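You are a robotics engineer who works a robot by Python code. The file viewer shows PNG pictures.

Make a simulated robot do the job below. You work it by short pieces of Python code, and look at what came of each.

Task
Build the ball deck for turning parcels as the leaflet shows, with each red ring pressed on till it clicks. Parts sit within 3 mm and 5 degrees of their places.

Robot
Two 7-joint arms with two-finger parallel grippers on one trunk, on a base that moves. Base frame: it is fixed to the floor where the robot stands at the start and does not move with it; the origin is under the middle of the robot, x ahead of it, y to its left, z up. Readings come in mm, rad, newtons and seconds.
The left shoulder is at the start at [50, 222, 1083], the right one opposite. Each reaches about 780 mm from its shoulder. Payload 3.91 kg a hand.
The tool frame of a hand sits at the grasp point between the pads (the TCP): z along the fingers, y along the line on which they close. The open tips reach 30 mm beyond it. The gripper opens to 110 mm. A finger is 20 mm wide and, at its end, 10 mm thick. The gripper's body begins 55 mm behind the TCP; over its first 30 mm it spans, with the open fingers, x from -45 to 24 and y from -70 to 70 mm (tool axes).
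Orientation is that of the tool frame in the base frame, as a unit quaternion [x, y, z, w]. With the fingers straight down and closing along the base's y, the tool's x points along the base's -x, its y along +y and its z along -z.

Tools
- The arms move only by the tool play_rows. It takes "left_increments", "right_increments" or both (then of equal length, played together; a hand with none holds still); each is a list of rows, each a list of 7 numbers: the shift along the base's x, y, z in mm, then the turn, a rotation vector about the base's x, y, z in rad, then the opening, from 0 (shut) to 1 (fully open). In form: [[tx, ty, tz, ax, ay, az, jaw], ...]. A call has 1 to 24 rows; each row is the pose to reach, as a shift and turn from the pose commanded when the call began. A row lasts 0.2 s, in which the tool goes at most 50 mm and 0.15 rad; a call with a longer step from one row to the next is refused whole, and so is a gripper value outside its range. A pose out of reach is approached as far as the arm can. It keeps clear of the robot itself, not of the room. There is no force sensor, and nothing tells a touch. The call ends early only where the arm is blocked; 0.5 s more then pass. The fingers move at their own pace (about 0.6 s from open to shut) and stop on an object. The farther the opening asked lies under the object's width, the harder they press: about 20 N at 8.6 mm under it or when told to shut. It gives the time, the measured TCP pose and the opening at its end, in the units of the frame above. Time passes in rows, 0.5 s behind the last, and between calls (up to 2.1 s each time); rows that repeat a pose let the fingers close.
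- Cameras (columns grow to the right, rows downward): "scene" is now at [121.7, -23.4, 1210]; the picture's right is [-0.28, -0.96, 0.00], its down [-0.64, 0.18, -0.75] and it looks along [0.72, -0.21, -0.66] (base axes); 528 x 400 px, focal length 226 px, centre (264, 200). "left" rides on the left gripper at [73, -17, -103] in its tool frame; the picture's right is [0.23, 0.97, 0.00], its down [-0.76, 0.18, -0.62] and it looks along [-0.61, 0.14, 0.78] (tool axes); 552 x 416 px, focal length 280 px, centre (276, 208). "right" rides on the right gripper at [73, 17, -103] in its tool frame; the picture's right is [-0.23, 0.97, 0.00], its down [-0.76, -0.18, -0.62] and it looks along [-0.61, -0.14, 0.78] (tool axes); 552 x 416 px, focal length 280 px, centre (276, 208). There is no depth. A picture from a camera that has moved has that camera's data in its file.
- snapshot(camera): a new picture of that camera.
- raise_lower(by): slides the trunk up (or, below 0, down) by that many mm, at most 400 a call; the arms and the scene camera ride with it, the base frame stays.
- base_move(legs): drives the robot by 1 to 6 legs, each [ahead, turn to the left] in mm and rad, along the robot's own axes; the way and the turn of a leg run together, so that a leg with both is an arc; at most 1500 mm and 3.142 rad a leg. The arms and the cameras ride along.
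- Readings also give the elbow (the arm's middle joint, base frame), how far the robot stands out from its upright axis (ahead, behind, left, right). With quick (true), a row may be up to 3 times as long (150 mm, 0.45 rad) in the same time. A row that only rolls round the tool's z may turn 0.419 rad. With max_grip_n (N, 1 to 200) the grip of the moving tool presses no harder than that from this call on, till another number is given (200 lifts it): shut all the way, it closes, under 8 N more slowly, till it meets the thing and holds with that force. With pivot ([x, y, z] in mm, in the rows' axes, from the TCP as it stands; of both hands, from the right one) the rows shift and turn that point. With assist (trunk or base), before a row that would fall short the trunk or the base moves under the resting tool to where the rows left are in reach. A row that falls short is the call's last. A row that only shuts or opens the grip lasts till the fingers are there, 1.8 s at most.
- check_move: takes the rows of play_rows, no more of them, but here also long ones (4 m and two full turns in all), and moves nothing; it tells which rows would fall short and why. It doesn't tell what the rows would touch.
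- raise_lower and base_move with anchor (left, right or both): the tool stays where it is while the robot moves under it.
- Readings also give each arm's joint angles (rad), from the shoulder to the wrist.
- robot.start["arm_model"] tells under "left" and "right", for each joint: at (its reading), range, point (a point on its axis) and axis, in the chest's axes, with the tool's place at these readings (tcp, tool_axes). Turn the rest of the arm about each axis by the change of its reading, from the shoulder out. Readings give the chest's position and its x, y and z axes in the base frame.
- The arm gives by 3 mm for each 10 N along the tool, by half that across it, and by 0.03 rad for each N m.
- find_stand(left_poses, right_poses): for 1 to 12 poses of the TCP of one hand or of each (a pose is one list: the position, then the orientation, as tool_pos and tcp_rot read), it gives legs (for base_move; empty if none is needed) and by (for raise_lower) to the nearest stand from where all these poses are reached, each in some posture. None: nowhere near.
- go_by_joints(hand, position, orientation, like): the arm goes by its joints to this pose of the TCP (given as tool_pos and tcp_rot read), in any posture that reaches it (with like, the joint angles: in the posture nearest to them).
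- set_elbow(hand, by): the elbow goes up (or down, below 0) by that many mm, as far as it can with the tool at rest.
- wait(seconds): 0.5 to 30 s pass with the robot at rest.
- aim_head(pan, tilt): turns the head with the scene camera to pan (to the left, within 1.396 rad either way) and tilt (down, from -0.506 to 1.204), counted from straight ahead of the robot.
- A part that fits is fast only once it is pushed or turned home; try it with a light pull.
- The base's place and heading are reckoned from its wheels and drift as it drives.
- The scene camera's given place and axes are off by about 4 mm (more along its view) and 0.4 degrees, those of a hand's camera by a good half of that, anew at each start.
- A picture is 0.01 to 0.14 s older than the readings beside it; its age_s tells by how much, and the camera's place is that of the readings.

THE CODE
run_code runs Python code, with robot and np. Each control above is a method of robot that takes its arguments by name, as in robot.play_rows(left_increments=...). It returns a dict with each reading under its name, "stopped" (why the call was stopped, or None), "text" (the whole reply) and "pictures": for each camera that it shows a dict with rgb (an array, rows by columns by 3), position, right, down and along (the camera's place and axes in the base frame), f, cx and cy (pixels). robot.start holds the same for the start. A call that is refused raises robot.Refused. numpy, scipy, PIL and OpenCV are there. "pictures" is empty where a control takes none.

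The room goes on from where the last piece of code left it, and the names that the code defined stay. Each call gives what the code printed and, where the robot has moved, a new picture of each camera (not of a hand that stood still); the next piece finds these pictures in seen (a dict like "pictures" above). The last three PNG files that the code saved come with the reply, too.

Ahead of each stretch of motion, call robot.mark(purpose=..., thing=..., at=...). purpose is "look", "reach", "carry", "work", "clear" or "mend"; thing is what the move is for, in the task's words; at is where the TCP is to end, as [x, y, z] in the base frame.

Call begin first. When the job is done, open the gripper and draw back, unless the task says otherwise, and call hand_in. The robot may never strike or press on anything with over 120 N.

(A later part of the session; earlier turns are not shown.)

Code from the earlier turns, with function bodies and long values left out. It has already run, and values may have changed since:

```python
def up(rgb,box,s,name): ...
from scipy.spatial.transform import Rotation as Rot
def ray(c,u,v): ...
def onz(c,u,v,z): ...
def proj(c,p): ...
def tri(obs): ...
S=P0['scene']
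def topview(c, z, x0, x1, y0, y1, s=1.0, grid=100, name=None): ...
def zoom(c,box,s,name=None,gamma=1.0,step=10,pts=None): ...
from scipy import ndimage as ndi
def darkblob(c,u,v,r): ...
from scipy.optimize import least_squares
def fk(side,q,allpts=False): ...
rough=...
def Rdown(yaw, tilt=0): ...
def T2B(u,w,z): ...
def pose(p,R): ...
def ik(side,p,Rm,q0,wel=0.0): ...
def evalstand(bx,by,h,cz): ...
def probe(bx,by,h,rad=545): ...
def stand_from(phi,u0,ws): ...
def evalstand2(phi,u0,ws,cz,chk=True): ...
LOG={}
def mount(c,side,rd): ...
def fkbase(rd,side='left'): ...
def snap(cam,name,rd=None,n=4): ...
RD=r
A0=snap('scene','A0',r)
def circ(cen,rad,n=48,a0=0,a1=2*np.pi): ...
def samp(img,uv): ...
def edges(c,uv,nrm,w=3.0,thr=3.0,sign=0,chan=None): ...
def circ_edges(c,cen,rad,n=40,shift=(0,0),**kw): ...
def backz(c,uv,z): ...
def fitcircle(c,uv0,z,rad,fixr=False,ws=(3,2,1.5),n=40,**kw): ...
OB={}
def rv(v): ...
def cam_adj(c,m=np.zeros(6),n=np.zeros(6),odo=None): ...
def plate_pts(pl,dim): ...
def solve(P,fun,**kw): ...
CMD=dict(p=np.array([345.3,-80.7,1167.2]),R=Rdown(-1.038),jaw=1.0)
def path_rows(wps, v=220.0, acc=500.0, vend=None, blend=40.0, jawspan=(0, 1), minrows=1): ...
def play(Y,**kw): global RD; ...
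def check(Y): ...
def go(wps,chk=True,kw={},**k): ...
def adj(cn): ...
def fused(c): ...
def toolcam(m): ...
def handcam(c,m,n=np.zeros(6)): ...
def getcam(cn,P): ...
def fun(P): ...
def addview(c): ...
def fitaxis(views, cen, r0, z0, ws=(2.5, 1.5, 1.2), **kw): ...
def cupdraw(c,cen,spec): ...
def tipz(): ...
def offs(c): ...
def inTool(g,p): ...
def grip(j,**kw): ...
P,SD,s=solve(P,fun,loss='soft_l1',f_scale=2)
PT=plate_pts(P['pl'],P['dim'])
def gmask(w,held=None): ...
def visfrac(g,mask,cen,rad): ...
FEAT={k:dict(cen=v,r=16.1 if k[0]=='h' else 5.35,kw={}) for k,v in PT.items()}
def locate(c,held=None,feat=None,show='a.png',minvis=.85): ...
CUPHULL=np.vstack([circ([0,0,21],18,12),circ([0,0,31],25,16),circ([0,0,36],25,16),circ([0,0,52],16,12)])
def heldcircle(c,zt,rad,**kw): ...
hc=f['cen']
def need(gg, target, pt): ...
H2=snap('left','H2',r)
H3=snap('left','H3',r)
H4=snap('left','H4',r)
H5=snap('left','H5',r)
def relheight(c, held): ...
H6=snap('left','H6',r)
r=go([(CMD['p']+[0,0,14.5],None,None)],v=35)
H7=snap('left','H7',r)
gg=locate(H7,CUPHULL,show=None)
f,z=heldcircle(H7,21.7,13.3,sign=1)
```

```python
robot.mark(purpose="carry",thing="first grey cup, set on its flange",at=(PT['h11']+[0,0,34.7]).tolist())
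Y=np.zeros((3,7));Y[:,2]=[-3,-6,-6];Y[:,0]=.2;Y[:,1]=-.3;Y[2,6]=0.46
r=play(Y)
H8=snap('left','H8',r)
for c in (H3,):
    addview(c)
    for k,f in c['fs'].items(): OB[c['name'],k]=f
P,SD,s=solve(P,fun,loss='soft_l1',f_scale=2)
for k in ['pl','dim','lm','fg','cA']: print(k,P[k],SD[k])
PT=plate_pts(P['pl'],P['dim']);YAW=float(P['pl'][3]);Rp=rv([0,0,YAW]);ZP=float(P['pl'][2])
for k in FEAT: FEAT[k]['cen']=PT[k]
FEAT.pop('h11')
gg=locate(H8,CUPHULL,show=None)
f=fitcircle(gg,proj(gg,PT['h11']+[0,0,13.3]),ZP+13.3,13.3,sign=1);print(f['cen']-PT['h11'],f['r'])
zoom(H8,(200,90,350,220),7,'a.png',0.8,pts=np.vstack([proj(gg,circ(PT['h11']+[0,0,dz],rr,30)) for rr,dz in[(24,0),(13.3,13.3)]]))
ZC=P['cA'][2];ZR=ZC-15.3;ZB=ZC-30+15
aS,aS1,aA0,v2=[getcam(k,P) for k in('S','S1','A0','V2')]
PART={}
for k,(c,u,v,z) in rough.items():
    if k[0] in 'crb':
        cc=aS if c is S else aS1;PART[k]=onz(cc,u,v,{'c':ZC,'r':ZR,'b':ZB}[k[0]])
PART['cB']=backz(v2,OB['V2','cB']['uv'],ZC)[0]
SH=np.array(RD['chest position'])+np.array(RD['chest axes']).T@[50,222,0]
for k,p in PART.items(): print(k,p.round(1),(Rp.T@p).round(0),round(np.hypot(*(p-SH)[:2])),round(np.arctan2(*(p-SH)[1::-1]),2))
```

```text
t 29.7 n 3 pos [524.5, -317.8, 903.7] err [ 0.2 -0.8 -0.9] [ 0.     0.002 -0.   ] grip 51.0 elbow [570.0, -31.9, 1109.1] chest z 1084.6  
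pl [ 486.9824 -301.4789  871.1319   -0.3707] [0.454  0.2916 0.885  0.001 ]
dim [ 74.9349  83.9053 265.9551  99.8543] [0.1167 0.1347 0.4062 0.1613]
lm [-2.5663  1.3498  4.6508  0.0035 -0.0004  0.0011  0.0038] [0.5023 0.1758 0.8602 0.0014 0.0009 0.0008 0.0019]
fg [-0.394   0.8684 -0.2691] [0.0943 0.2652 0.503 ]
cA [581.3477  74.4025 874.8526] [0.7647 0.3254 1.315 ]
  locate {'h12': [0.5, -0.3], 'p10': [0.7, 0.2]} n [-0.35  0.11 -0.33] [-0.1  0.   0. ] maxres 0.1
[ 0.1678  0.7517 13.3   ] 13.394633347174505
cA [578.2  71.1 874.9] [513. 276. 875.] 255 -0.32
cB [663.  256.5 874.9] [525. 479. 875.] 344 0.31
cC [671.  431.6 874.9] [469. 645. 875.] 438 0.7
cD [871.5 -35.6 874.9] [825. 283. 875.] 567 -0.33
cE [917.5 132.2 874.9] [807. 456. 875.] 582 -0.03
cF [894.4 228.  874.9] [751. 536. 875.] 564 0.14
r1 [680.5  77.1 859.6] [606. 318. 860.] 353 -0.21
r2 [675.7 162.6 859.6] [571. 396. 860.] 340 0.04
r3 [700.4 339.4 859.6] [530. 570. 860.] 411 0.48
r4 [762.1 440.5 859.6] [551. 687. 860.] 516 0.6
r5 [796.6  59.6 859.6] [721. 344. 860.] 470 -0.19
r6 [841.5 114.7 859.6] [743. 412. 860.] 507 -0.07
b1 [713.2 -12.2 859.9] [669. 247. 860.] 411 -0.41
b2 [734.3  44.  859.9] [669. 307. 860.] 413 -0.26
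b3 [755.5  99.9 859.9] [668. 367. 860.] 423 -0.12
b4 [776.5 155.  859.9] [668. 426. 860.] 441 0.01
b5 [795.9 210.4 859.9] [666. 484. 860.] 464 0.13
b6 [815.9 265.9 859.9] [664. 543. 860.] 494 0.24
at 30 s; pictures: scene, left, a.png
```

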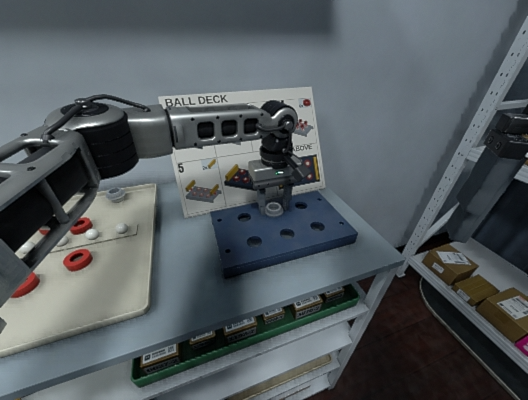

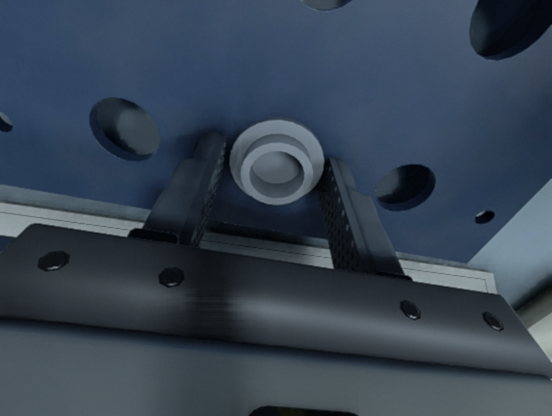

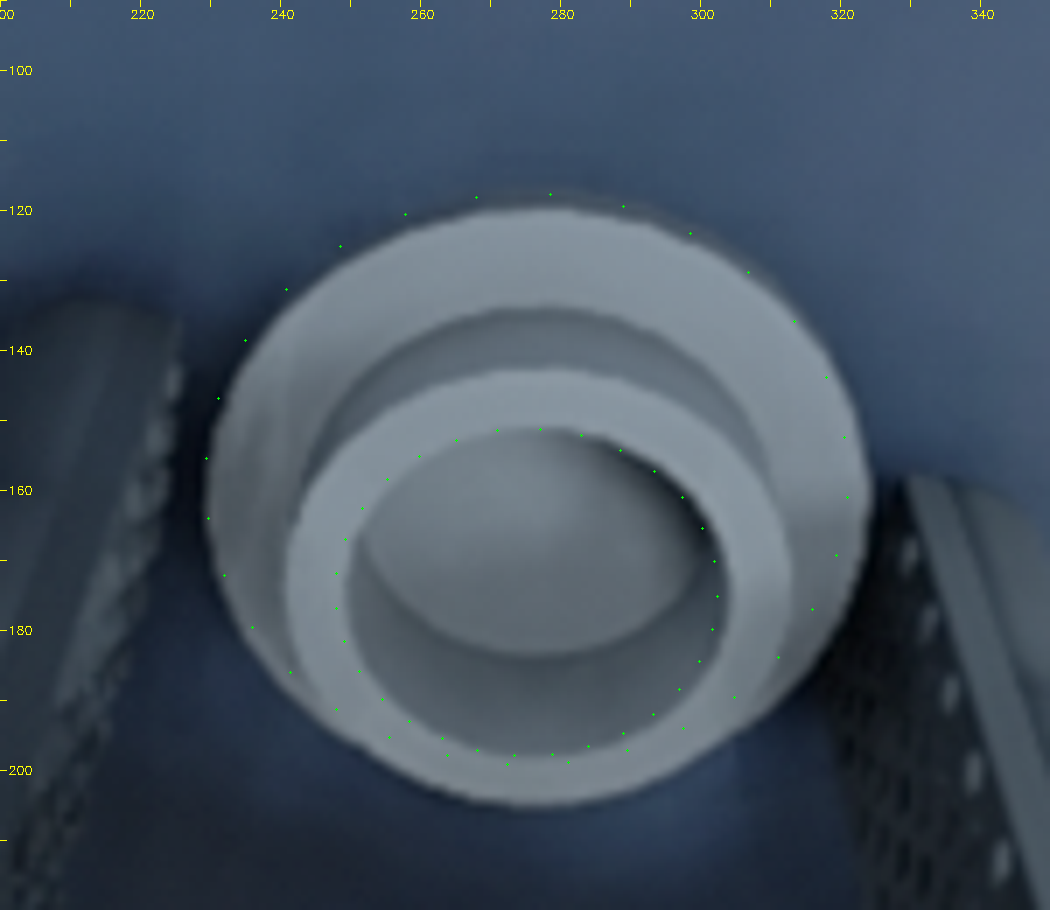

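```python
zoom(S,(150,110,270,160),10,'a.png',0.8)
zoom(A0,(60,160,200,220),8,'b.png',0.8)
ZT=841
for c,u,v in[(aS,245,137),(aS,236.5,134),(aA0,165,183),(aA0,155,183.5)]:
    print((Rp.T@onz(c,u,v,ZT)).round(0),(Rp.T@onz(c,u,v,ZT+14)).round(0))
def Rt_(yaw,tilt=0): return Rdown(yaw,np.radians(tilt))
def chkposes(lst):
    rows=[[*(np.array(p)-CMD['p']),*(R*CMD['R'].inv()).as_rotvec(),.5] for p,R in lst]
    return robot.check_move(left_increments=np.array(rows,float).tolist())['text']
up0=(CMD['p']+[0,0,60],CMD['R']);mid=([660,-60,970],Rt_(YAW))
for k,yaw in[('cD',YAW),('cE',-.15),('cF',0.1),('cC',.7),('cB',.3)]:
    for tl in (0,8,12):
        R=Rt_(yaw,tl);p=PART[k]+[0,0,-7.5]-R.apply([0,0,30])
        print(k,tl,chkposes([up0,mid,(p+[0,0,50],R),(p,R)]))
        if k in('cC','cB'):break
```

```text
[871. 156. 841.] [843. 150. 855.]
[892. 190. 841.] [863. 184. 855.]
[883. 160. 841.] [858. 156. 855.]
[890. 190. 841.] [864. 185. 855.]
cD 0 every row is in reach
cD 8 every row is in reach
cD 12 every row is in reach
cE 0 left hand would fall short: row 3, 4 (row 3: joint 7 at its end (1 is at the shoulder); short by 8.0 mm and 0.0 rad; another posture of the arm reaches the last pose; with assist the robot looks for a place from which the rows are in reach)
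cE 8 every row is in reach
cE 12 every row is in reach
cF 0 every row is in reach
cF 8 every row is in reach
cF 12 every row is in reach
cC 0 every row is in reach
cB 0 every row is in reach
at 30 s; pictures: scene, a.png, b.png
```

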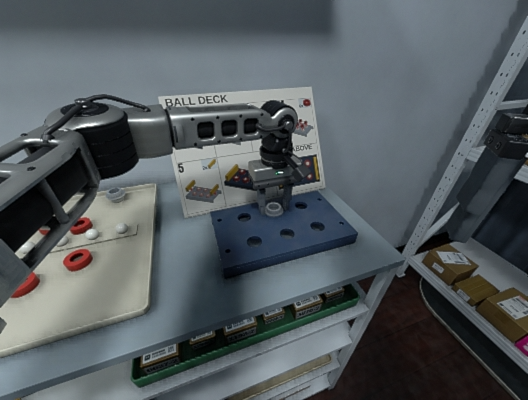

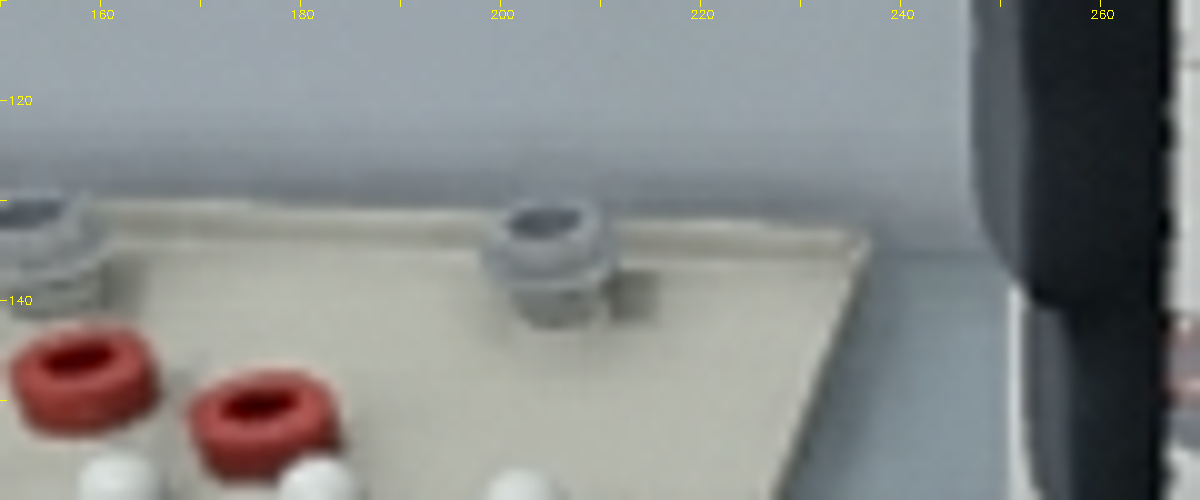

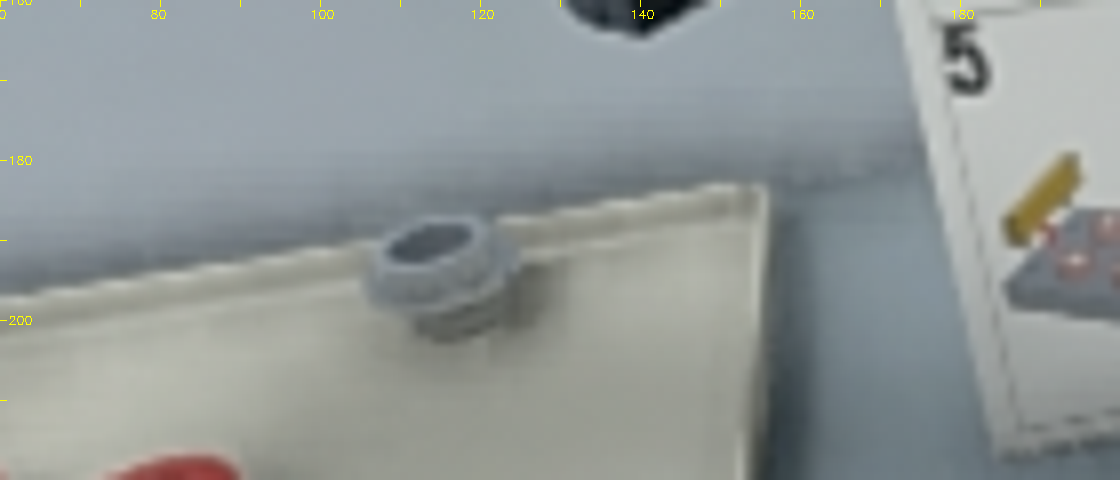

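```python
for o in ([(aS1,416.5,94),(aA0,157.7,95.7)],[(aS1,373.5,207),(aA0,184,217),(aS,251,166)]):
    p,e=tri(o);print((Rp.T@p).round(0),e)
print('leaf BL',(Rp.T@onz(aA0,184,217,ZT)).round(0),'BR',(Rp.T@onz(aA0,325.5,187,ZT)).round(0))
def U(u,w,z): return Rp@np.array([u,w,z],float)
def uw(p): return Rp.T@np.asarray(p,float)
CUP={}
f=fitcircle(gg,proj(gg,PT['h11']+[0,0,13.3]),ZP+13.3,13.3,sign=1);CUP['h11']=f['cen'];FEAT['h11']=dict(cen=f['cen'],r=13.3,kw=dict(sign=1),sd=.5)
def tcp_for(tip,R): return np.asarray(tip,float)-R.apply([0,0,30])
def slerp(Ra,Rb,t): return Rot.from_rotvec((Rb*Ra.inv()).as_rotvec()*t)*Ra
def to_tray(ph,R,jaw,rise=55,zc=None):
    p=CMD['p'].copy();zc=zc or max(p[2]+rise,ph[2]);a,b=uw(p),uw(ph)
    w=[([p[0],p[1],p[2]+rise],None,None)];bl=[35]
    t=(190-a[1])/(b[1]-a[1]);uu=a[0]+t*(b[0]-a[0])
    if uu>600: w.append((U(600,190,zc),slerp(CMD['R'],R,.6),jaw));bl.append(90)
    w.append((ph,R,jaw))
    return go(w,blend=bl,v=235,vend=350)
R=Rt_(YAW,10);tip=PART['cD']+[0,0,-7]
robot.mark(purpose="reach",thing="second grey cup",at=tcp_for(tip,R).tolist())
r=to_tray(tcp_for(tip,R)+[0,0,45],R,0.55)
K=snap('left','K2a',r);g=handcam(K,P['lm']);print(offs(K),r['left_joint angles'])
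zoom(K,(0,0,552,300),2,'a.png',0.8,step=20,pts=np.vstack([proj(g,circ(PART[k],13.3,20)) for k in PART if k!='cA']))
```

```text
[ 841.  114. 1103.] [array([-0.1, -0.1]), array([0.2, 0.1])]
[688. 109. 842.] [array([-0.7,  0.2]), array([ 0.6, -0.1]), array([-0.1, -0.4])]
leaf BL [689. 111. 841.] BR [ 701. -314.  841.]
t 33.2 n 15 pos [867.2, -33.6, 943.0] err [0.5 0.1 0.6] [-0.    -0.003  0.001] grip 60.2 elbow [632.9, 178.8, 1107.2] chest z 1085.1  
[ 1.4581  0.4799 -0.5991] [1.768, 1.192, -1.716, 0.997, -1.611, 1.487, -2.672]
at 33 s; pictures: scene, left, a.png
```

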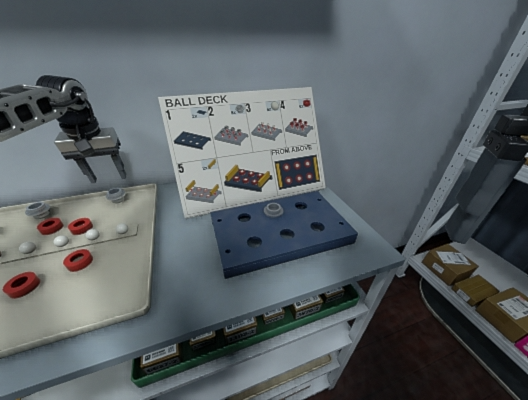

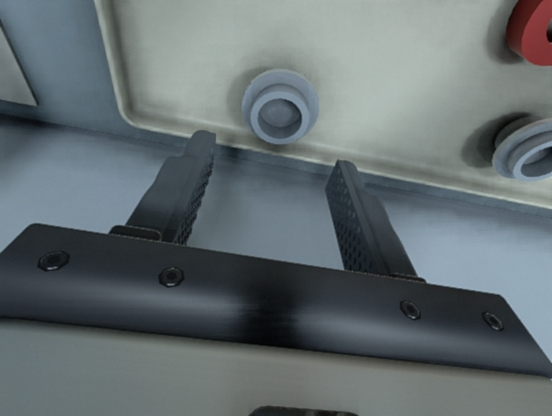

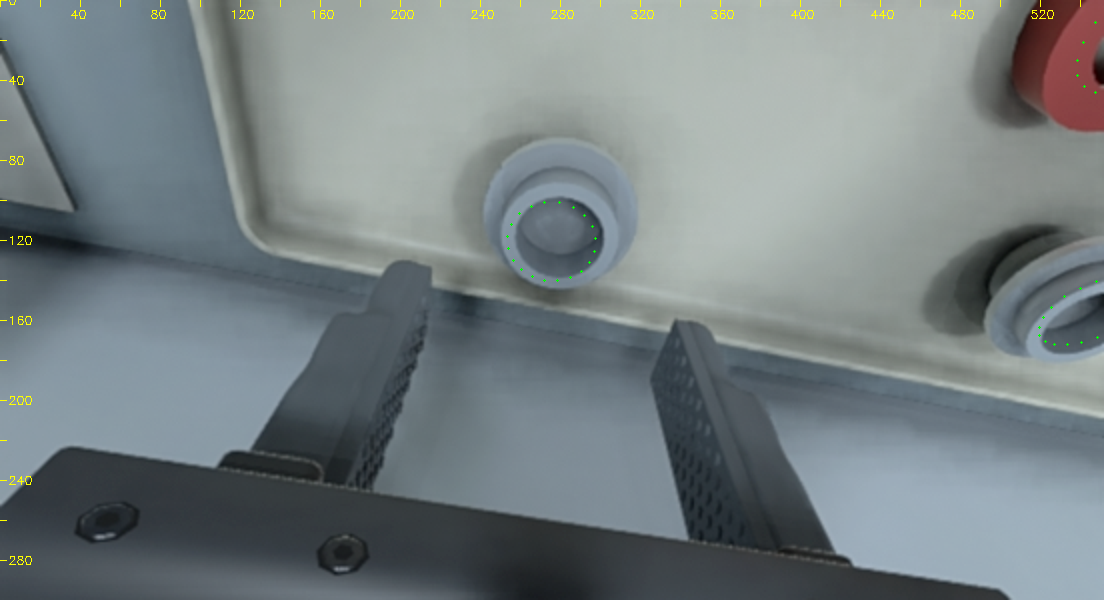

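```python
def findcircle(g,cen,rad,search=8,chan=(1,1,1),step=.7,**kw):
    img=ndi.gaussian_filter(g['img']@np.array(chan,float),.8)
    best=None;ds=np.arange(-search,search+.01,step);DX,DY=np.meshgrid(ds,ds)
    C=np.stack([DX.ravel(),DY.ravel(),0*DX.ravel()],1)
    sc=np.linalg.norm(cen-g['position'])/g['f']
    def val(rr):
        uv=proj(g,C[:,None,:]+circ(cen,rr,36)[None]);return ndi.map_coordinates(img,[uv[...,1]-.5,uv[...,0]-.5],order=1,mode='nearest')
    d=val(rad+1.3*sc)-val(rad-1.3*sc);sco=np.tanh(d/15).mean(1)
    c0=cen+C[np.argmax(sco)]
    return fitcircle(g,proj(g,c0),cen[2],rad,ws=(2,1.5,1.2),chan=np.array(chan)/np.linalg.norm(chan),**kw)
def zbyr(g,f,rad): return g['position'][2]+(f['cen'][2]-g['position'][2])*rad/f['r']
def descend(g,tip,R,jaw,v=110):
    # from the hover: the measured tool error is taken out on the way down
    d=tip-(g['tp']+g['tR']@[0,0,30]);pe=CMD['p']+d
    return go([(pe+[0,0,min(22,-d[2]*.5)],R,jaw),(pe,R,jaw)],v=v,vend=200,blend=15)
f=findcircle(g,PART['cD'],13.3);print(f['cen'],f['r'],f['rms'],f['n'],zbyr(g,f,13.3));PART['cD']=f['cen']
r=descend(g,f['cen']+[0,0,-7],None,0.47)
K=snap('left','K2b',r);g=handcam(K,P['lm']);f=findcircle(g,PART['cD'],13.3,search=3);print(f['cen'],f['r'],f['rms'],f['n'],zbyr(g,f,13.3),'tip',g['tp']+g['tR']@[0,0,30])
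```

```text
[870.4274 -33.0953 874.8526] 13.272812064556254 0.10612072162560454 40 874.5423333142114
t 34.4 n 4 pos [864.8, -31.1, 896.7] err [ 0.7  0.6 -1.3] [-0.    -0.003  0.001] grip 52.3 elbow [633.6, 182.7, 1094.5] chest z 1085.1  
[871.3712 -33.0186 874.8526] 13.386143844946929 0.10565158170889347 40 875.5383980275744 tip [870.3801 -33.3861 867.4528]
at 34 s; pictures: scene, left
```

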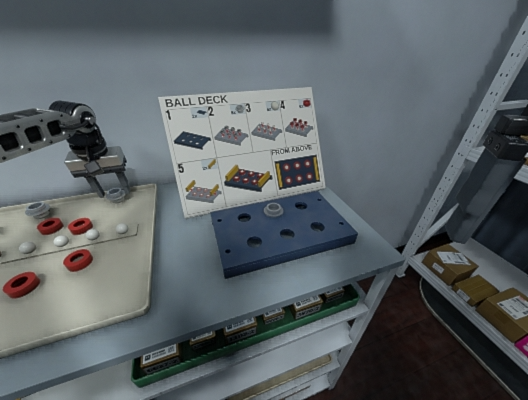

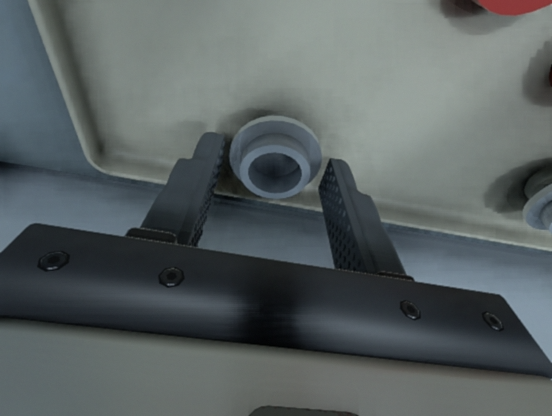

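```python
def held_hull(g,top,spec):
    return np.vstack([(circ(top+[0,0,dz],rr,14)-g['tp'])@g['tR'] for rr,dz in spec])
CUPSPEC=[(18,0),(25,-9),(25,-14),(16,-30)]
def to_plate(pend,R,rise=62,zc=None,above=27):
    p=CMD['p'].copy();zc=zc or p[2]+rise;a,b=uw(p),uw(pend)
    w=[([p[0],p[1],p[2]+rise],None,None)];bl=[35]
    t=(190-a[1])/(b[1]-a[1]);uu=a[0]+t*(b[0]-a[0])
    if uu>605: w.append((U(600,190,zc),slerp(CMD['R'],R,.5),None));bl.append(90)
    w+=[(np.array([pend[0],pend[1],max(zc,pend[2]+above)]),R,None),(pend,R,None)];bl.append(30)
    return go(w,blend=bl,v=235,vend=220)
def close_cup(k):
    global HELD,HULL
    r=grip(0.0);K=snap('left','cl_'+k,r);g=handcam(K,P['lm']);f=findcircle(g,PART[k],13.3,search=3)
    HELD=inTool(g,f['cen']);HULL=held_hull(g,f['cen'],CUPSPEC);print('  held',HELD.round(2),round(f['r'],2),f['n'])
    assert 28<r['left_grip_width']<33
def measure_cup(name,h,show=None):
    global HELD
    K=snap('left',name,RD);gg=locate(K,HULL,feat={k:v for k,v in FEAT.items() if k!=h},show=show)
    top=gg['tp']+gg['tR']@HELD;f=findcircle(gg,top,13.3,search=2)
    d=PT[h]+[0,0,13.4]-f['cen'];print('  slip',(f['cen']-top).round(2),'r',round(f['r'],2),'to seat',d.round(2),'offs',offs(K).round(1))
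    return d,gg,f
def carry_cup(h,R):
    pend=PT[h]+[0,0,13.4+17+6]-R.apply(HELD)
    robot.mark(purpose="carry",thing="grey cup",at=(pend-[0,0,23]).tolist())
    to_plate(pend-[1,0,-.7],R)
    return measure_cup('hv_'+h,h,'a.png')
close_cup('cD')
d,gg,f=carry_cup('h12',Rt_(YAW,10))
```

```text
t 35.3 n 1 pos [865.5, -32.6, 897.3] err [ 1.4 -0.9 -0.7] [-0.002 -0.002  0.001] grip 31.2 elbow [633.6, 182.7, 1094.5] chest z 1085.1  
  held [-1.53 -0.05 22.85] 13.3 40
t 39.3 n 18 pos [492.3, -383.9, 927.3] err [-0.6  0.6 -3.2] [-0.001 -0.005  0.001] grip 31.2 elbow [510.7, -85.2, 1119.2] chest z 1080.8  
  locate {'h10': [-0.2, -0.4], 'p11': [0.1, -0.2], 'h11': [0.2, 0.1]} n [-0.11  0.19  0.08] [ 0.5 -0.2 -0.5] maxres 1.1
  slip [-0.03 -0.04  0.  ] r 13.32 to seat [  1.74  -1.41 -20.87] offs [-0.7  1.2 -2.9]
at 39 s; pictures: scene, left, a.png
```

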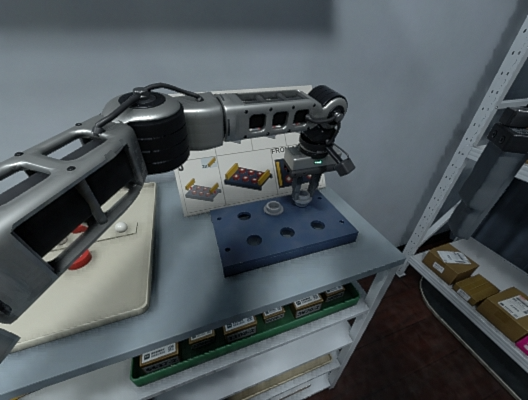

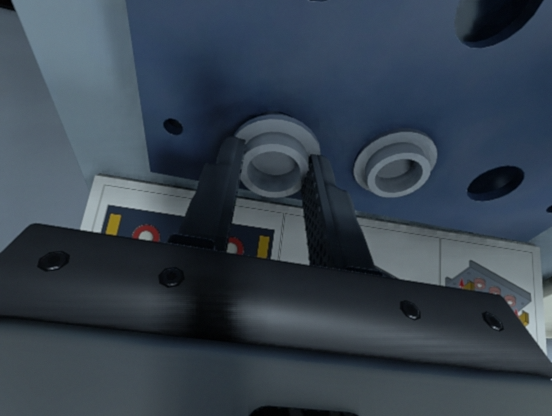

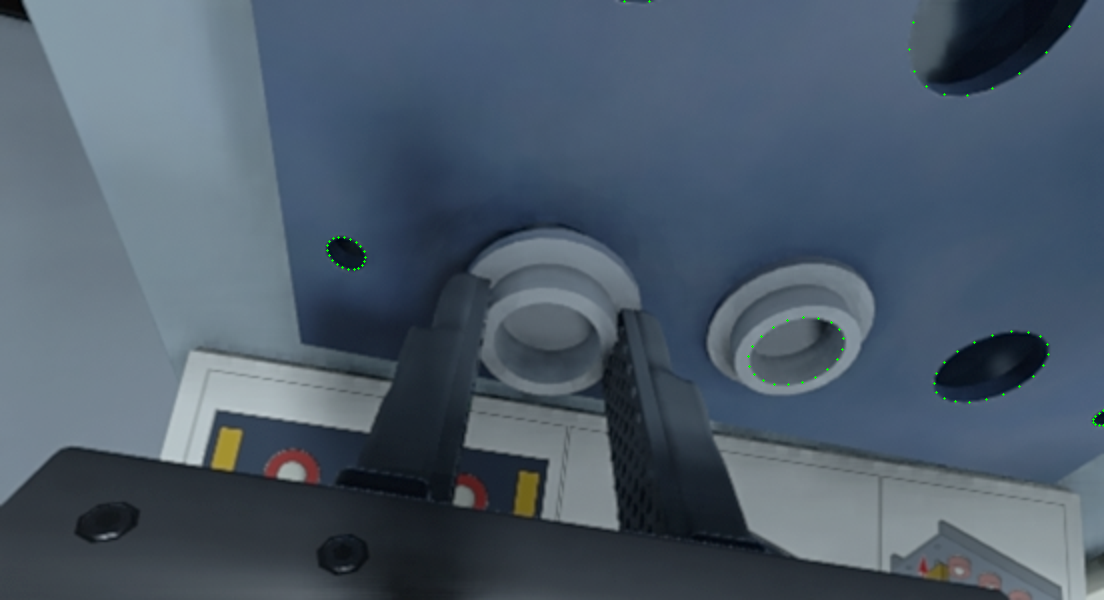

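```python
def enter(d,left,lead=1.0):
    # centre first while sinking a little, then straight down until 'left' mm remain
    p=CMD['p'].copy()
    return go([(p+[d[0],d[1],-lead],None,None),(p+[d[0],d[1],d[2]+left],None,None)],v=28,blend=1.5,acc=150)
def seat_open(d,jaw,press=1.0,fxy=.6):
    Y=path_rows([(CMD['p']+[d[0]*fxy,d[1]*fxy,d[2]-press],None,None)],v=35,vend=150)
    Y=np.vstack([Y,Y[-1]]);Y[-1,6]=jaw
    return play(Y)
def finish_cup(h,d):
    o0=offs(LOG['hv_'+h])
    enter(d,10.,lead=max(.5,-d[2]-17.4-3))
    d,gg,f=measure_cup('in_'+h,h)
    assert abs(d[2]+10)<2.5 and np.hypot(*d[:2])<1.8,'not entering'
    seat_open(d,0.46)
    K=snap('left','st_'+h,RD);FEAT.pop(h);gg=locate(K,HULL,show=None)
    f=findcircle(gg,PT[h]+[0,0,13.3],13.3,search=2);CUP[h]=f['cen'];FEAT[h]=dict(cen=f['cen'],r=13.3,kw=dict(sign=1),sd=.5)
    print('  seated',h,(f['cen']-PT[h]).round(2),'r',round(f['r'],2),'z by r',round(zbyr(gg,f,13.33)-ZP,1))
finish_cup('h12',d)
```

```text
t 40.4 n 3 pos [494.4, -384.5, 918.8] err [-0.2  1.4 -0.8] [-0.001 -0.005  0.001] grip 31.2 elbow [510.9, -88.2, 1112.6] chest z 1080.8  
  locate {'h10': [0.2, 0.1], 'p11': [0.5, 0.0], 'h11': [0.6, 0.6]} n [-0.34 -0.14 -0.11] [ 0.5 -0.2 -0.8] maxres 1.2
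  slip [-0.03 -0.05  0.  ] r 13.32 to seat [ -0.49   0.25 -11.33] offs [ 0.1  1.3 -1.4]
t 41.4 n 4 pos [495.1, -385.0, 905.8] err [ 0.8  0.8 -1.5] [-0.001 -0.005  0.001] grip 50.6 elbow [508.7, -87.9, 1107.0] chest z 1080.8  
  locate {'h10': [0.3, -0.2]} n [-0.23  0.23 -0.01] [0.  0.  0.3] maxres 0.0
  seated h12 [ 1.42 -0.35 13.3 ] r 13.4 z by r 13.9
at 41 s; pictures: scene, left
```

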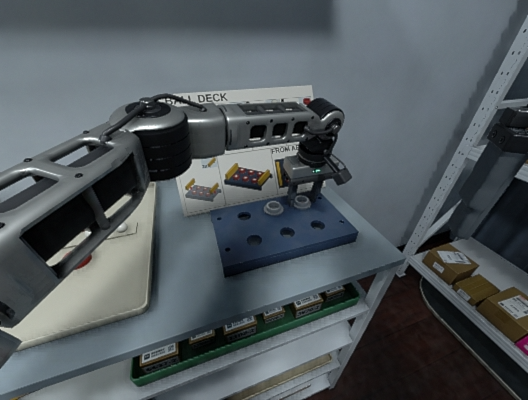

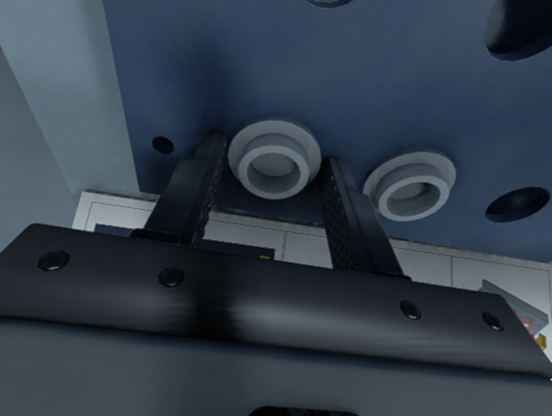

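```python
def get_cup(k,yaw,tilt,nm):
    R=Rt_(yaw,tilt);dz=-7 if tilt else -8;tip=PART[k]+[0,0,dz]
    robot.mark(purpose="reach",thing=nm,at=tcp_for(tip,R).tolist())
    r=to_tray(tcp_for(tip,R)+[0,0,45],R,0.55)
    K=snap('left','a_'+k,r);g=handcam(K,P['lm']);print('  ',offs(K).round(1),r['left_joint angles'])
    f=findcircle(g,PART[k],13.3,search=10);print('  found',(f['cen']-PART[k]).round(1),round(f['r'],2),round(f['rms'],2),f['n'])
    assert f['n']>32 and abs(f['r']-13.3)<.3
    PART[k]=f['cen']
    r=descend(g,f['cen']+[0,0,dz],None,0.47)
    K=snap('left','b_'+k,r);g=handcam(K,P['lm']);f=findcircle(g,PART[k],13.3,search=4);e=f['cen']+[0,0,dz]-(g['tp']+g['tR']@[0,0,30])
    print('  at grasp',e.round(1),round(f['r'],2));PART[k]=f['cen']
    assert np.hypot(*e[:2])<3 and -2.5<e[2]<1.5
    close_cup(k)
def carry_cup(h,R):
    pend=PT[h]+[0,0,13.4+17+7.5]-R.apply(HELD)
    robot.mark(purpose="carry",thing="grey cup",at=(pend-[0,0,24.5]).tolist())
    to_plate(pend-[.5,.5,-1],R)
    return measure_cup('hv_'+h,h,'a.png')
get_cup('cE',-0.05,11,'third grey cup')
zoom(LOG['a_cE'],(0,0,552,300),2,'b.png',0.8,step=20)
```

```text
t 45.6 n 19 pos [914.2, 131.1, 943.5] err [ 2.4 -1.4  1.2] [-0.003 -0.    -0.007] grip 60.4 elbow [614.9, 250.3, 1099.4] chest z 1085.8  
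   [ 2.4 -1.1  1. ] [1.833, 1.447, -1.709, 0.908, -1.7, 1.508, -2.705]
  found [6.5 2.5 0. ] 13.35 0.11 40
t 46.7 n 4 pos [919.4, 135.6, 894.6] err [ 3.6 -0.6 -1.7] [-0.002 -0.002  0.004] grip 52.8 elbow [613.9, 252.8, 1089.3] chest z 1085.8  
  at grasp [-0.6 -1.2  2.8] 13.33
Traceback (most recent call last):
  File "code45", line 20, in <module>
    get_cup('cE',-0.05,11,'third grey cup')
    ~~~~~~~^^^^^^^^^^^^^^^^^^^^^^^^^^^^^^^^
  File "code45", line 13, in get_cup
    assert np.hypot(*e[:2])<3 and -2.5<e[2]<1.5
           ^^^^^^^^^^^^^^^^^^^^^^^^^^^^^^^^^^^^
AssertionError
at 47 s; pictures: scene, left
```

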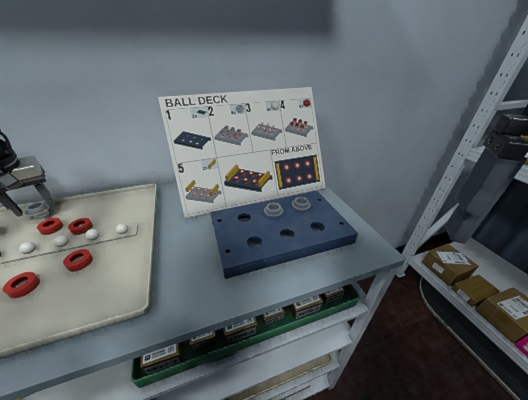

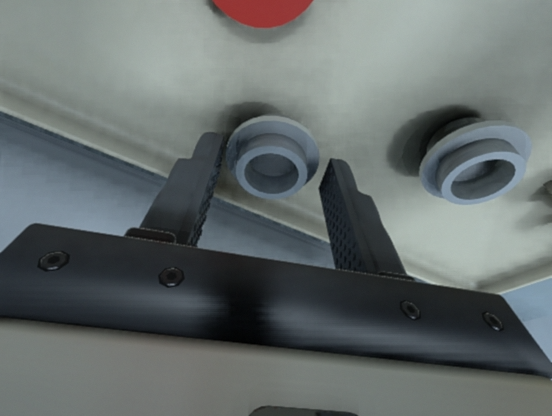

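```python
r=go([(CMD['p']+[-.6,-1.2,3.0],None,None)],v=25,minrows=1)
K=snap('left','b2_cE',r);g=handcam(K,P['lm']);f=findcircle(g,PART['cE'],13.3,search=4);e=f['cen']+[0,0,-7]-(g['tp']+g['tR']@[0,0,30]);print(e.round(1),f['r'])
assert -2<e[2]<1.3
close_cup('cE')
fF=findcircle(g,PART['cF'],13.3,search=12);print(fF['cen']-PART['cF'],fF['r'],fF['n']);PART['cF']=fF['cen']
d,gg,f=carry_cup('h02',Rt_(YAW,11))
```

```text
t 47.3 n 1 pos [916.9, 135.5, 898.5] err [ 1.7  0.5 -0.8] [-0.002 -0.002  0.004] grip 52.8 elbow [614.3, 252.8, 1089.0] chest z 1085.8  
[ 0.7  0.5 -0.9] 13.362413522767115
t 47.9 n 1 pos [917.1, 135.6, 898.8] err [ 1.9  0.6 -0.5] [-0.002 -0.     0.004] grip 29.9 elbow [614.5, 252.1, 1089.9] chest z 1085.8  
  held [-0.96  0.05 24.06] 13.31 38
[10.2484  7.27    0.    ] 13.344944302756517 40
t 52.5 n 21 pos [415.0, -355.4, 932.3] err [-0.1 -0.7 -1.2] [ 0.001  0.    -0.001] grip 29.9 elbow [514.1, -85.1, 1128.3] chest z 1082.4  
  locate {'h00': [0.4, 0.1], 'h01': [0.2, -0.0], 'p01': [0.1, -0.2], 'h10': [0.4, -0.1], 'p10': [0.4, -0.3]} n [ 0.04  0.06 -0.31] [ 0.3 -0.4  1.2] maxres 1.0
  slip [-0.01 -0.    0.  ] r 13.31 to seat [  0.1    0.15 -23.95] offs [ 0.4  0.3 -1.2]
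at 52 s; pictures: scene, left, a.png
```

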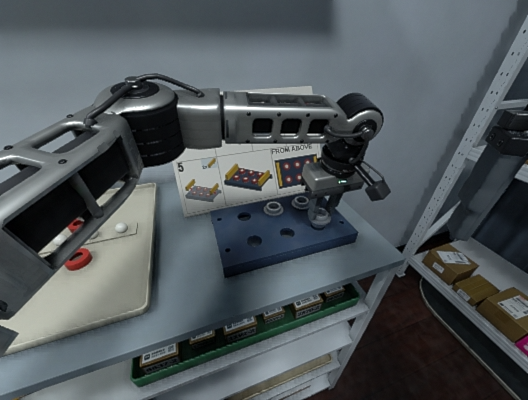

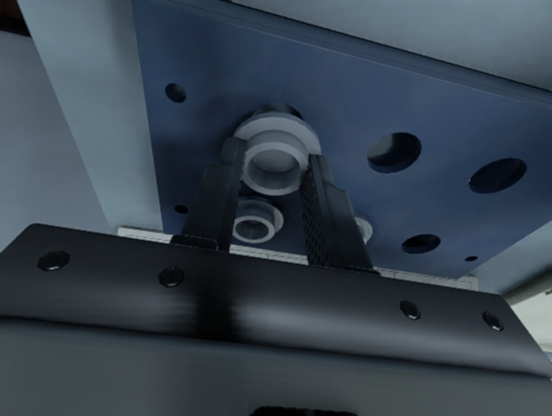

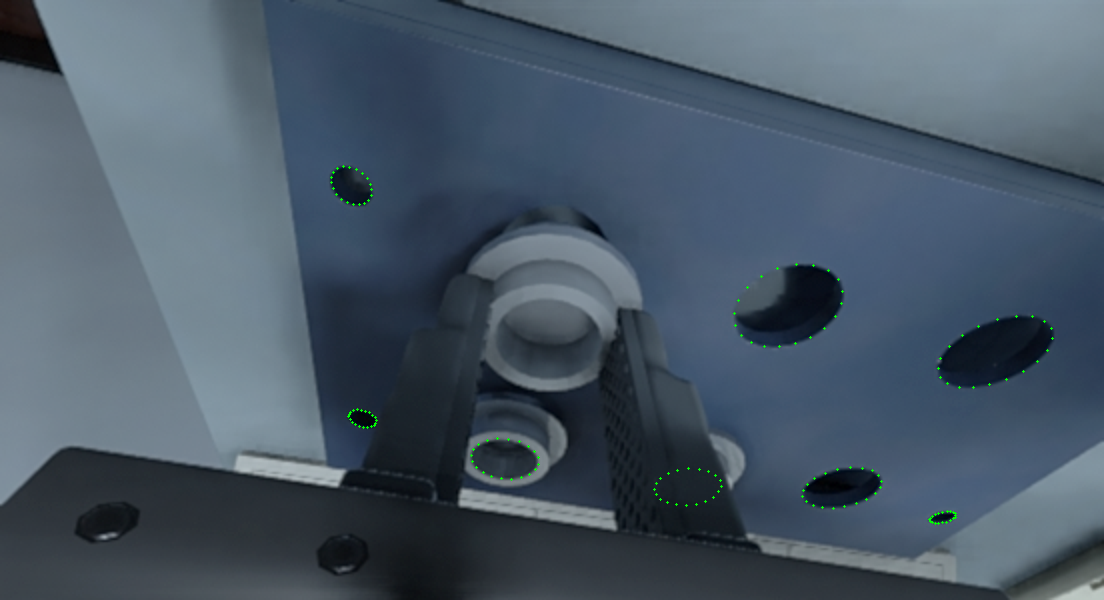

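```python
finish_cup('h02',d)
def descend(g,tip,R,jaw,v=110):
    d=tip-(g['tp']+g['tR']@[0,0,30]);oz=g['tp'][2]-CMD['p'][2];d[2]+=.8*(oz+1.2);pe=CMD['p']+d
    return go([(pe+[0,0,min(22,-d[2]*.5)],R,jaw),(pe,R,jaw)],v=v,vend=200,blend=15)
get_cup('cF',0.15,10,'fourth grey cup')
d,gg,f=carry_cup('h10',Rt_(YAW,10))
zoom(LOG['a_cF'],(0,0,552,300),2,'b.png',0.8,step=20)
```

```text
t 53.3 n 3 pos [416.4, -353.4, 918.7] err [ 1.2  1.1 -0.8] [ 0.002  0.002 -0.001] grip 29.9 elbow [515.7, -85.1, 1125.5] chest z 1082.4  
  locate {'h00': [0.7, 0.4], 'h01': [0.6, 0.2], 'p01': [0.4, -0.1], 'h10': [0.9, 0.1], 'p10': [0.7, -0.0]} n [-0.26 -0.15 -0.35] [ 0.5 -0.5  1.2] maxres 0.7
  slip [-0.04 -0.02  0.  ] r 13.29 to seat [ -0.68  -0.56 -10.36] offs [ 1.4  1.  -0.8]
t 54.2 n 3 pos [417.1, -354.6, 907.6] err [ 2.3  0.3 -0.5] [ 0.001  0.    -0.001] grip 51.0 elbow [514.9, -83.4, 1115.3] chest z 1082.4  
  locate {'h00': [0.4, -0.3], 'p01': [0.4, -0.2]} n [-0.48  0.22  0.07] [ 0.  -0.   0.2] maxres 0.0
  seated h02 [ 0.6  0.2 13.3] r 13.4 z by r 13.9
t 58.6 n 20 pos [901.0, 235.2, 941.3] err [ 1.5  0.7 -1.1] [ 0.003  0.002 -0.005] grip 59.9 elbow [592.5, 300.3, 1080.8] chest z 1081.1  
   [ 1.5  0.9 -0.7] [1.874, 1.63, -1.63, 0.927, -1.813, 1.6, -2.686]
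  found [-0.1 -0.5  0. ] 13.3 0.12 40
t 59.9 n 4 pos [899.6, 232.8, 897.2] err [ 1.7 -0.2 -1.3] [0.006 0.002 0.005] grip 51.9 elbow [586.5, 305.0, 1074.6] chest z 1081.1  
  at grasp [0.9 0.3 0.4] 13.42
t 60.4 n 1 pos [898.9, 233.6, 897.8] err [ 1.   0.6 -0.7] [0.005 0.    0.005] grip 31.9 elbow [589.9, 308.8, 1073.7] chest z 1081.2  
  held [-3.28  0.05 24.59] 13.46 38
t 64.5 n 18 pos [546.8, -244.5, 933.0] err [ 1.1  0.2 -0.7] [0.    0.001 0.001] grip 31.9 elbow [608.9, 42.2, 1110.2] chest z 1080.7  
  locate {'p10': [1.3, 0.6], 'h11': [1.1, -0.2]} n [-0.66 -0.41 -0.7 ] [-0.   0.1 -0.4] maxres 0.4
  slip [0.03 0.08 0.  ] r 13.49 to seat [  0.27   0.88 -23.82] offs [ 0.9 -0.  -1. ]
at 64 s; pictures: scene, left, a.png, b.png
```

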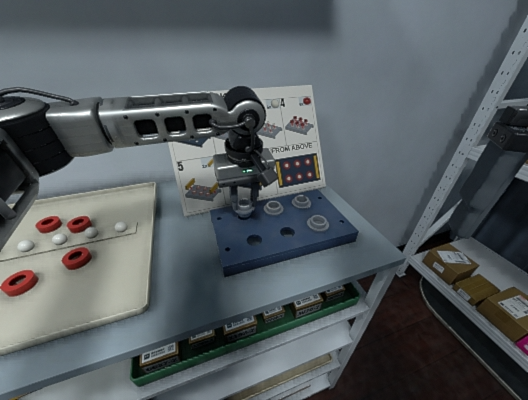

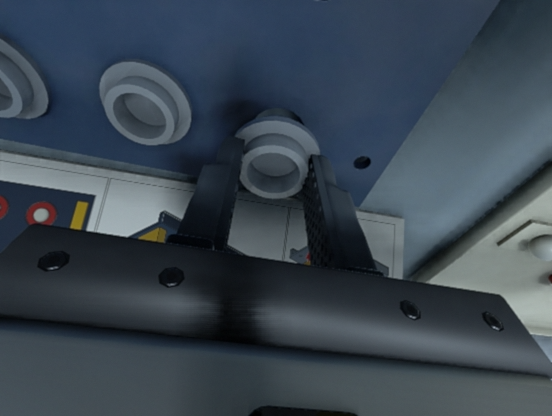

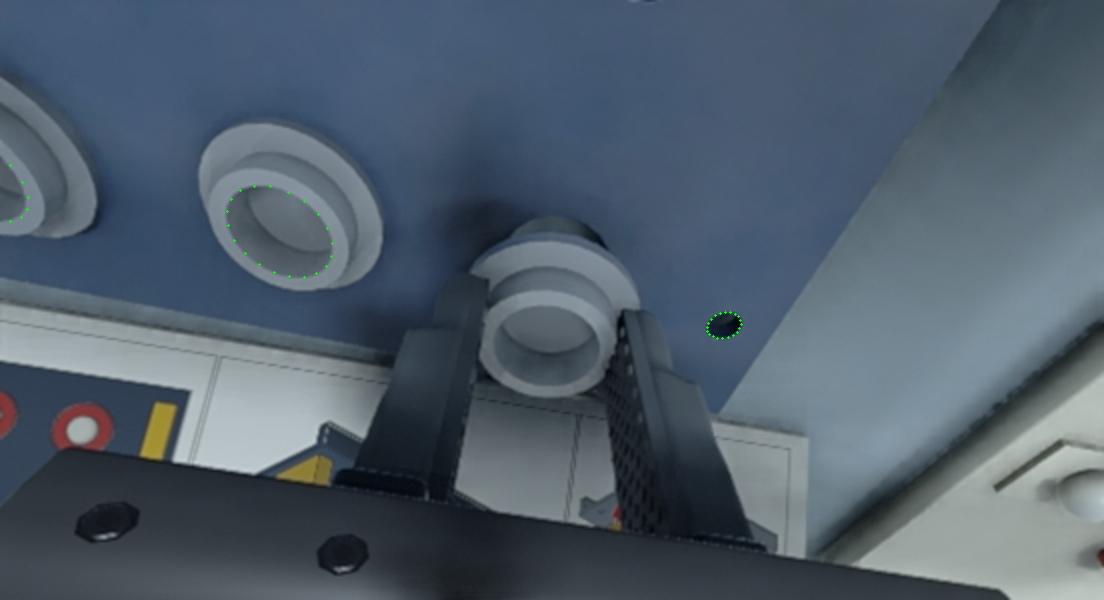

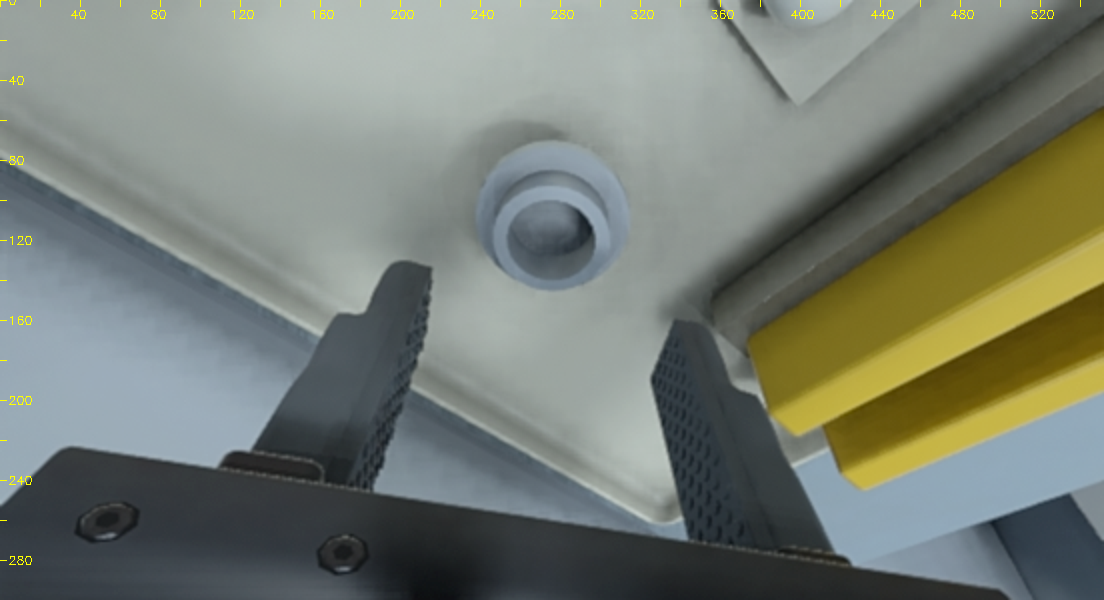

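```python
def byr(g,f,rad): return g['position']+(f['cen']-g['position'])*rad/f['r']
RC=13.36
def close_cup(k):
    global HELD,HULL
    r=grip(0.0);K=snap('left','cl_'+k,r);g=handcam(K,P['lm']);f=findcircle(g,PART[k],13.3,search=3);top=.25*f['cen']+.75*byr(g,f,RC)
    HELD=inTool(g,top);HULL=held_hull(g,top,CUPSPEC);print('  held',HELD.round(2),round(f['r'],2),f['n'])
    assert 28<r['left_grip_width']<33
top=byr(gg,f,RC);HELD=inTool(gg,top);print(HELD)
d,gg,f=measure_cup('hv_h10','h10')
finish_cup('h10',d)
```

```text
[-2.5635 -0.0196 23.3956]
  locate {'p10': [1.3, 0.6], 'h11': [1.1, -0.2]} n [-0.66 -0.41 -0.71] [-0.   0.1 -0.4] maxres 0.4
  slip [-0. -0.  0.] r 13.36 to seat [  1.17   0.69 -24.87] offs [ 0.9 -0.  -1. ]
t 65.6 n 3 pos [547.6, -243.6, 917.9] err [ 0.7  0.4 -0.9] [0.    0.001 0.001] grip 31.9 elbow [609.4, 43.0, 1110.2] chest z 1081.5  
  locate {'h11': [0.5, -0.9]} n [-0.42  0.74 -0.13] [ 0.1 -0.  -0.3] maxres 0.1
  slip [-0.01 -0.01  0.  ] r 13.36 to seat [ -0.07  -1.41 -10.51] offs [ 0.8  0.3 -1. ]
t 66.6 n 4 pos [548.3, -244.2, 906.3] err [ 1.4  0.6 -1. ] [0.002 0.001 0.001] grip 51.0 elbow [611.7, 41.3, 1105.7] chest z 1081.5  
  locate {'h11': [0.1, -0.8]} n [-0.05  0.66 -0.09] [ 0.  -0.  -0.1] maxres 0.1
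  seated h10 [ 1.45  0.99 13.3 ] r 13.44 z by r 14.2
at 67 s; pictures: scene, left
```

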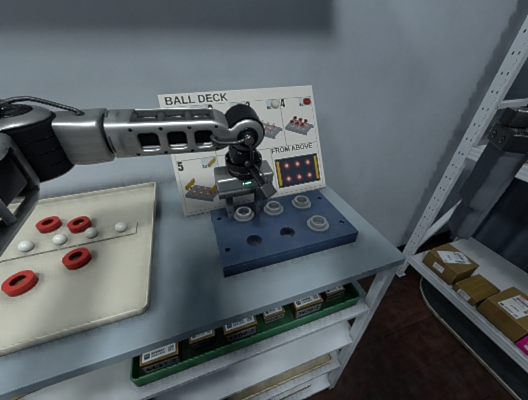

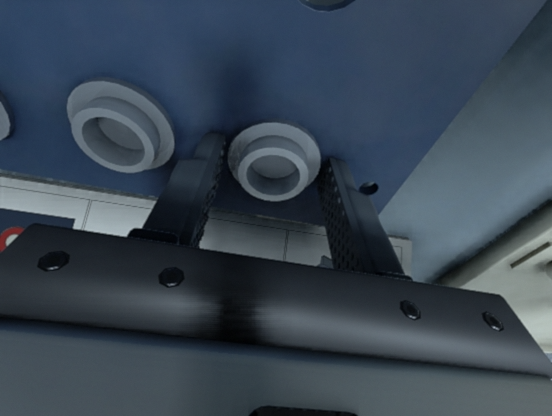

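```python
get_cup('cB',0.1,0,'fifth grey cup')
d,gg,f=carry_cup('h01',Rt_(YAW,0))
zoom(LOG['a_cB'],(0,0,552,300),2,'b.png',0.8,step=20)
```

```text
t 70.0 n 15 pos [664.8, 260.1, 939.7] err [ 1.8  3.6 -2.2] [-0.002 -0.004 -0.004] grip 59.8 elbow [435.4, 429.9, 1083.0] chest z 1080.7  
   [ 2.3  4.2 -1.9] [1.562, 2.328, -1.396, 1.995, -1.496, 1.719, -2.335]
  found [0.3 0.4 0. ] 13.33 0.12 40
t 71.1 n 4 pos [662.6, 253.6, 895.5] err [ 1.6  0.8 -2.7] [ 0.    -0.002 -0.002] grip 52.0 elbow [436.6, 429.7, 1078.8] chest z 1079.1  
  at grasp [0.6 3.3 1. ] 13.41
Traceback (most recent call last):
  File "code49", line 2, in <module>
    get_cup('cB',0.1,0,'fifth grey cup')
    ~~~~~~~^^^^^^^^^^^^^^^^^^^^^^^^^^^^^
  File "code45", line 13, in get_cup
    assert np.hypot(*e[:2])<3 and -2.5<e[2]<1.5
           ^^^^^^^^^^^^^^^^^^^^^^^^^^^^^^^^^^^^
AssertionError
at 71 s; pictures: scene, left
```

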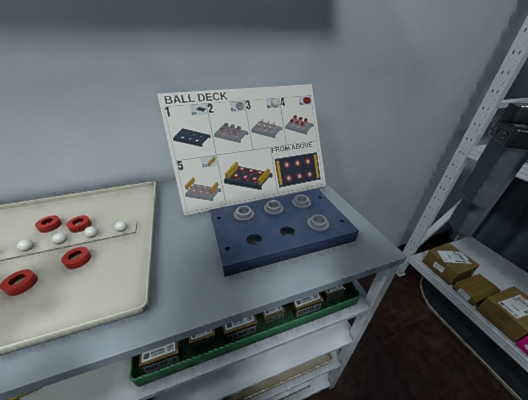

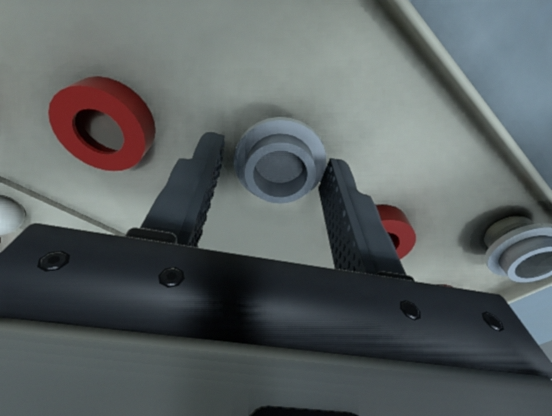

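```python
OFF0=np.array([1.4,0.2,-1.3])
def descend(g,tip,R,jaw,v=110):
    d=tip-(g['tp']+g['tR']@[0,0,30]);o=g['tp']-CMD['p'];d+=.7*(o-OFF0);pe=CMD['p']+d
    return go([(pe+[0,0,min(22,-d[2]*.5)],R,jaw),(pe,R,jaw)],v=v,vend=200,blend=15)
play([[.5,3.0,1.0,0,0,0,0.47]])
close_cup('cB')
d,gg,f=carry_cup('h01',Rt_(YAW,0))
zoom(LOG['a_cB'],(0,0,552,300),2,'b.png',0.8,step=20)
```

```text
t 71.7 n 1 pos [662.1, 256.1, 896.6] err [ 0.6  0.3 -2.6] [ 0.    -0.002 -0.004] grip 52.0 elbow [435.1, 431.6, 1075.9] chest z 1079.1  
t 72.7 n 1 pos [662.1, 256.2, 896.6] err [ 0.6  0.4 -2.6] [ 0.    -0.002 -0.004] grip 31.6 elbow [435.1, 431.6, 1075.9] chest z 1079.1  
  held [ 0.07 -0.05 22.24] 13.43 40
t 76.6 n 18 pos [446.8, -286.5, 930.7] err [-0.7  0.3 -1.6] [0.    0.    0.003] grip 31.6 elbow [571.1, -29.9, 1079.4] chest z 1078.5  
  locate {'h00': [0.4, 0.5], 'p00': [0.4, 0.6], 'p01': [0.1, -0.3], 'p11': [0.8, -0.5], 'h02': [-0.2, -0.4]} n [ 0.01 -0.23 -0.62] [ 0.2  0.2 -0.4] maxres 1.8
  slip [ 0.02 -0.03  0.  ] r 13.36 to seat [  1.04  -0.3  -23.19] offs [-0.6  1.  -1.7]
at 77 s; pictures: scene, left, a.png, b.png
```

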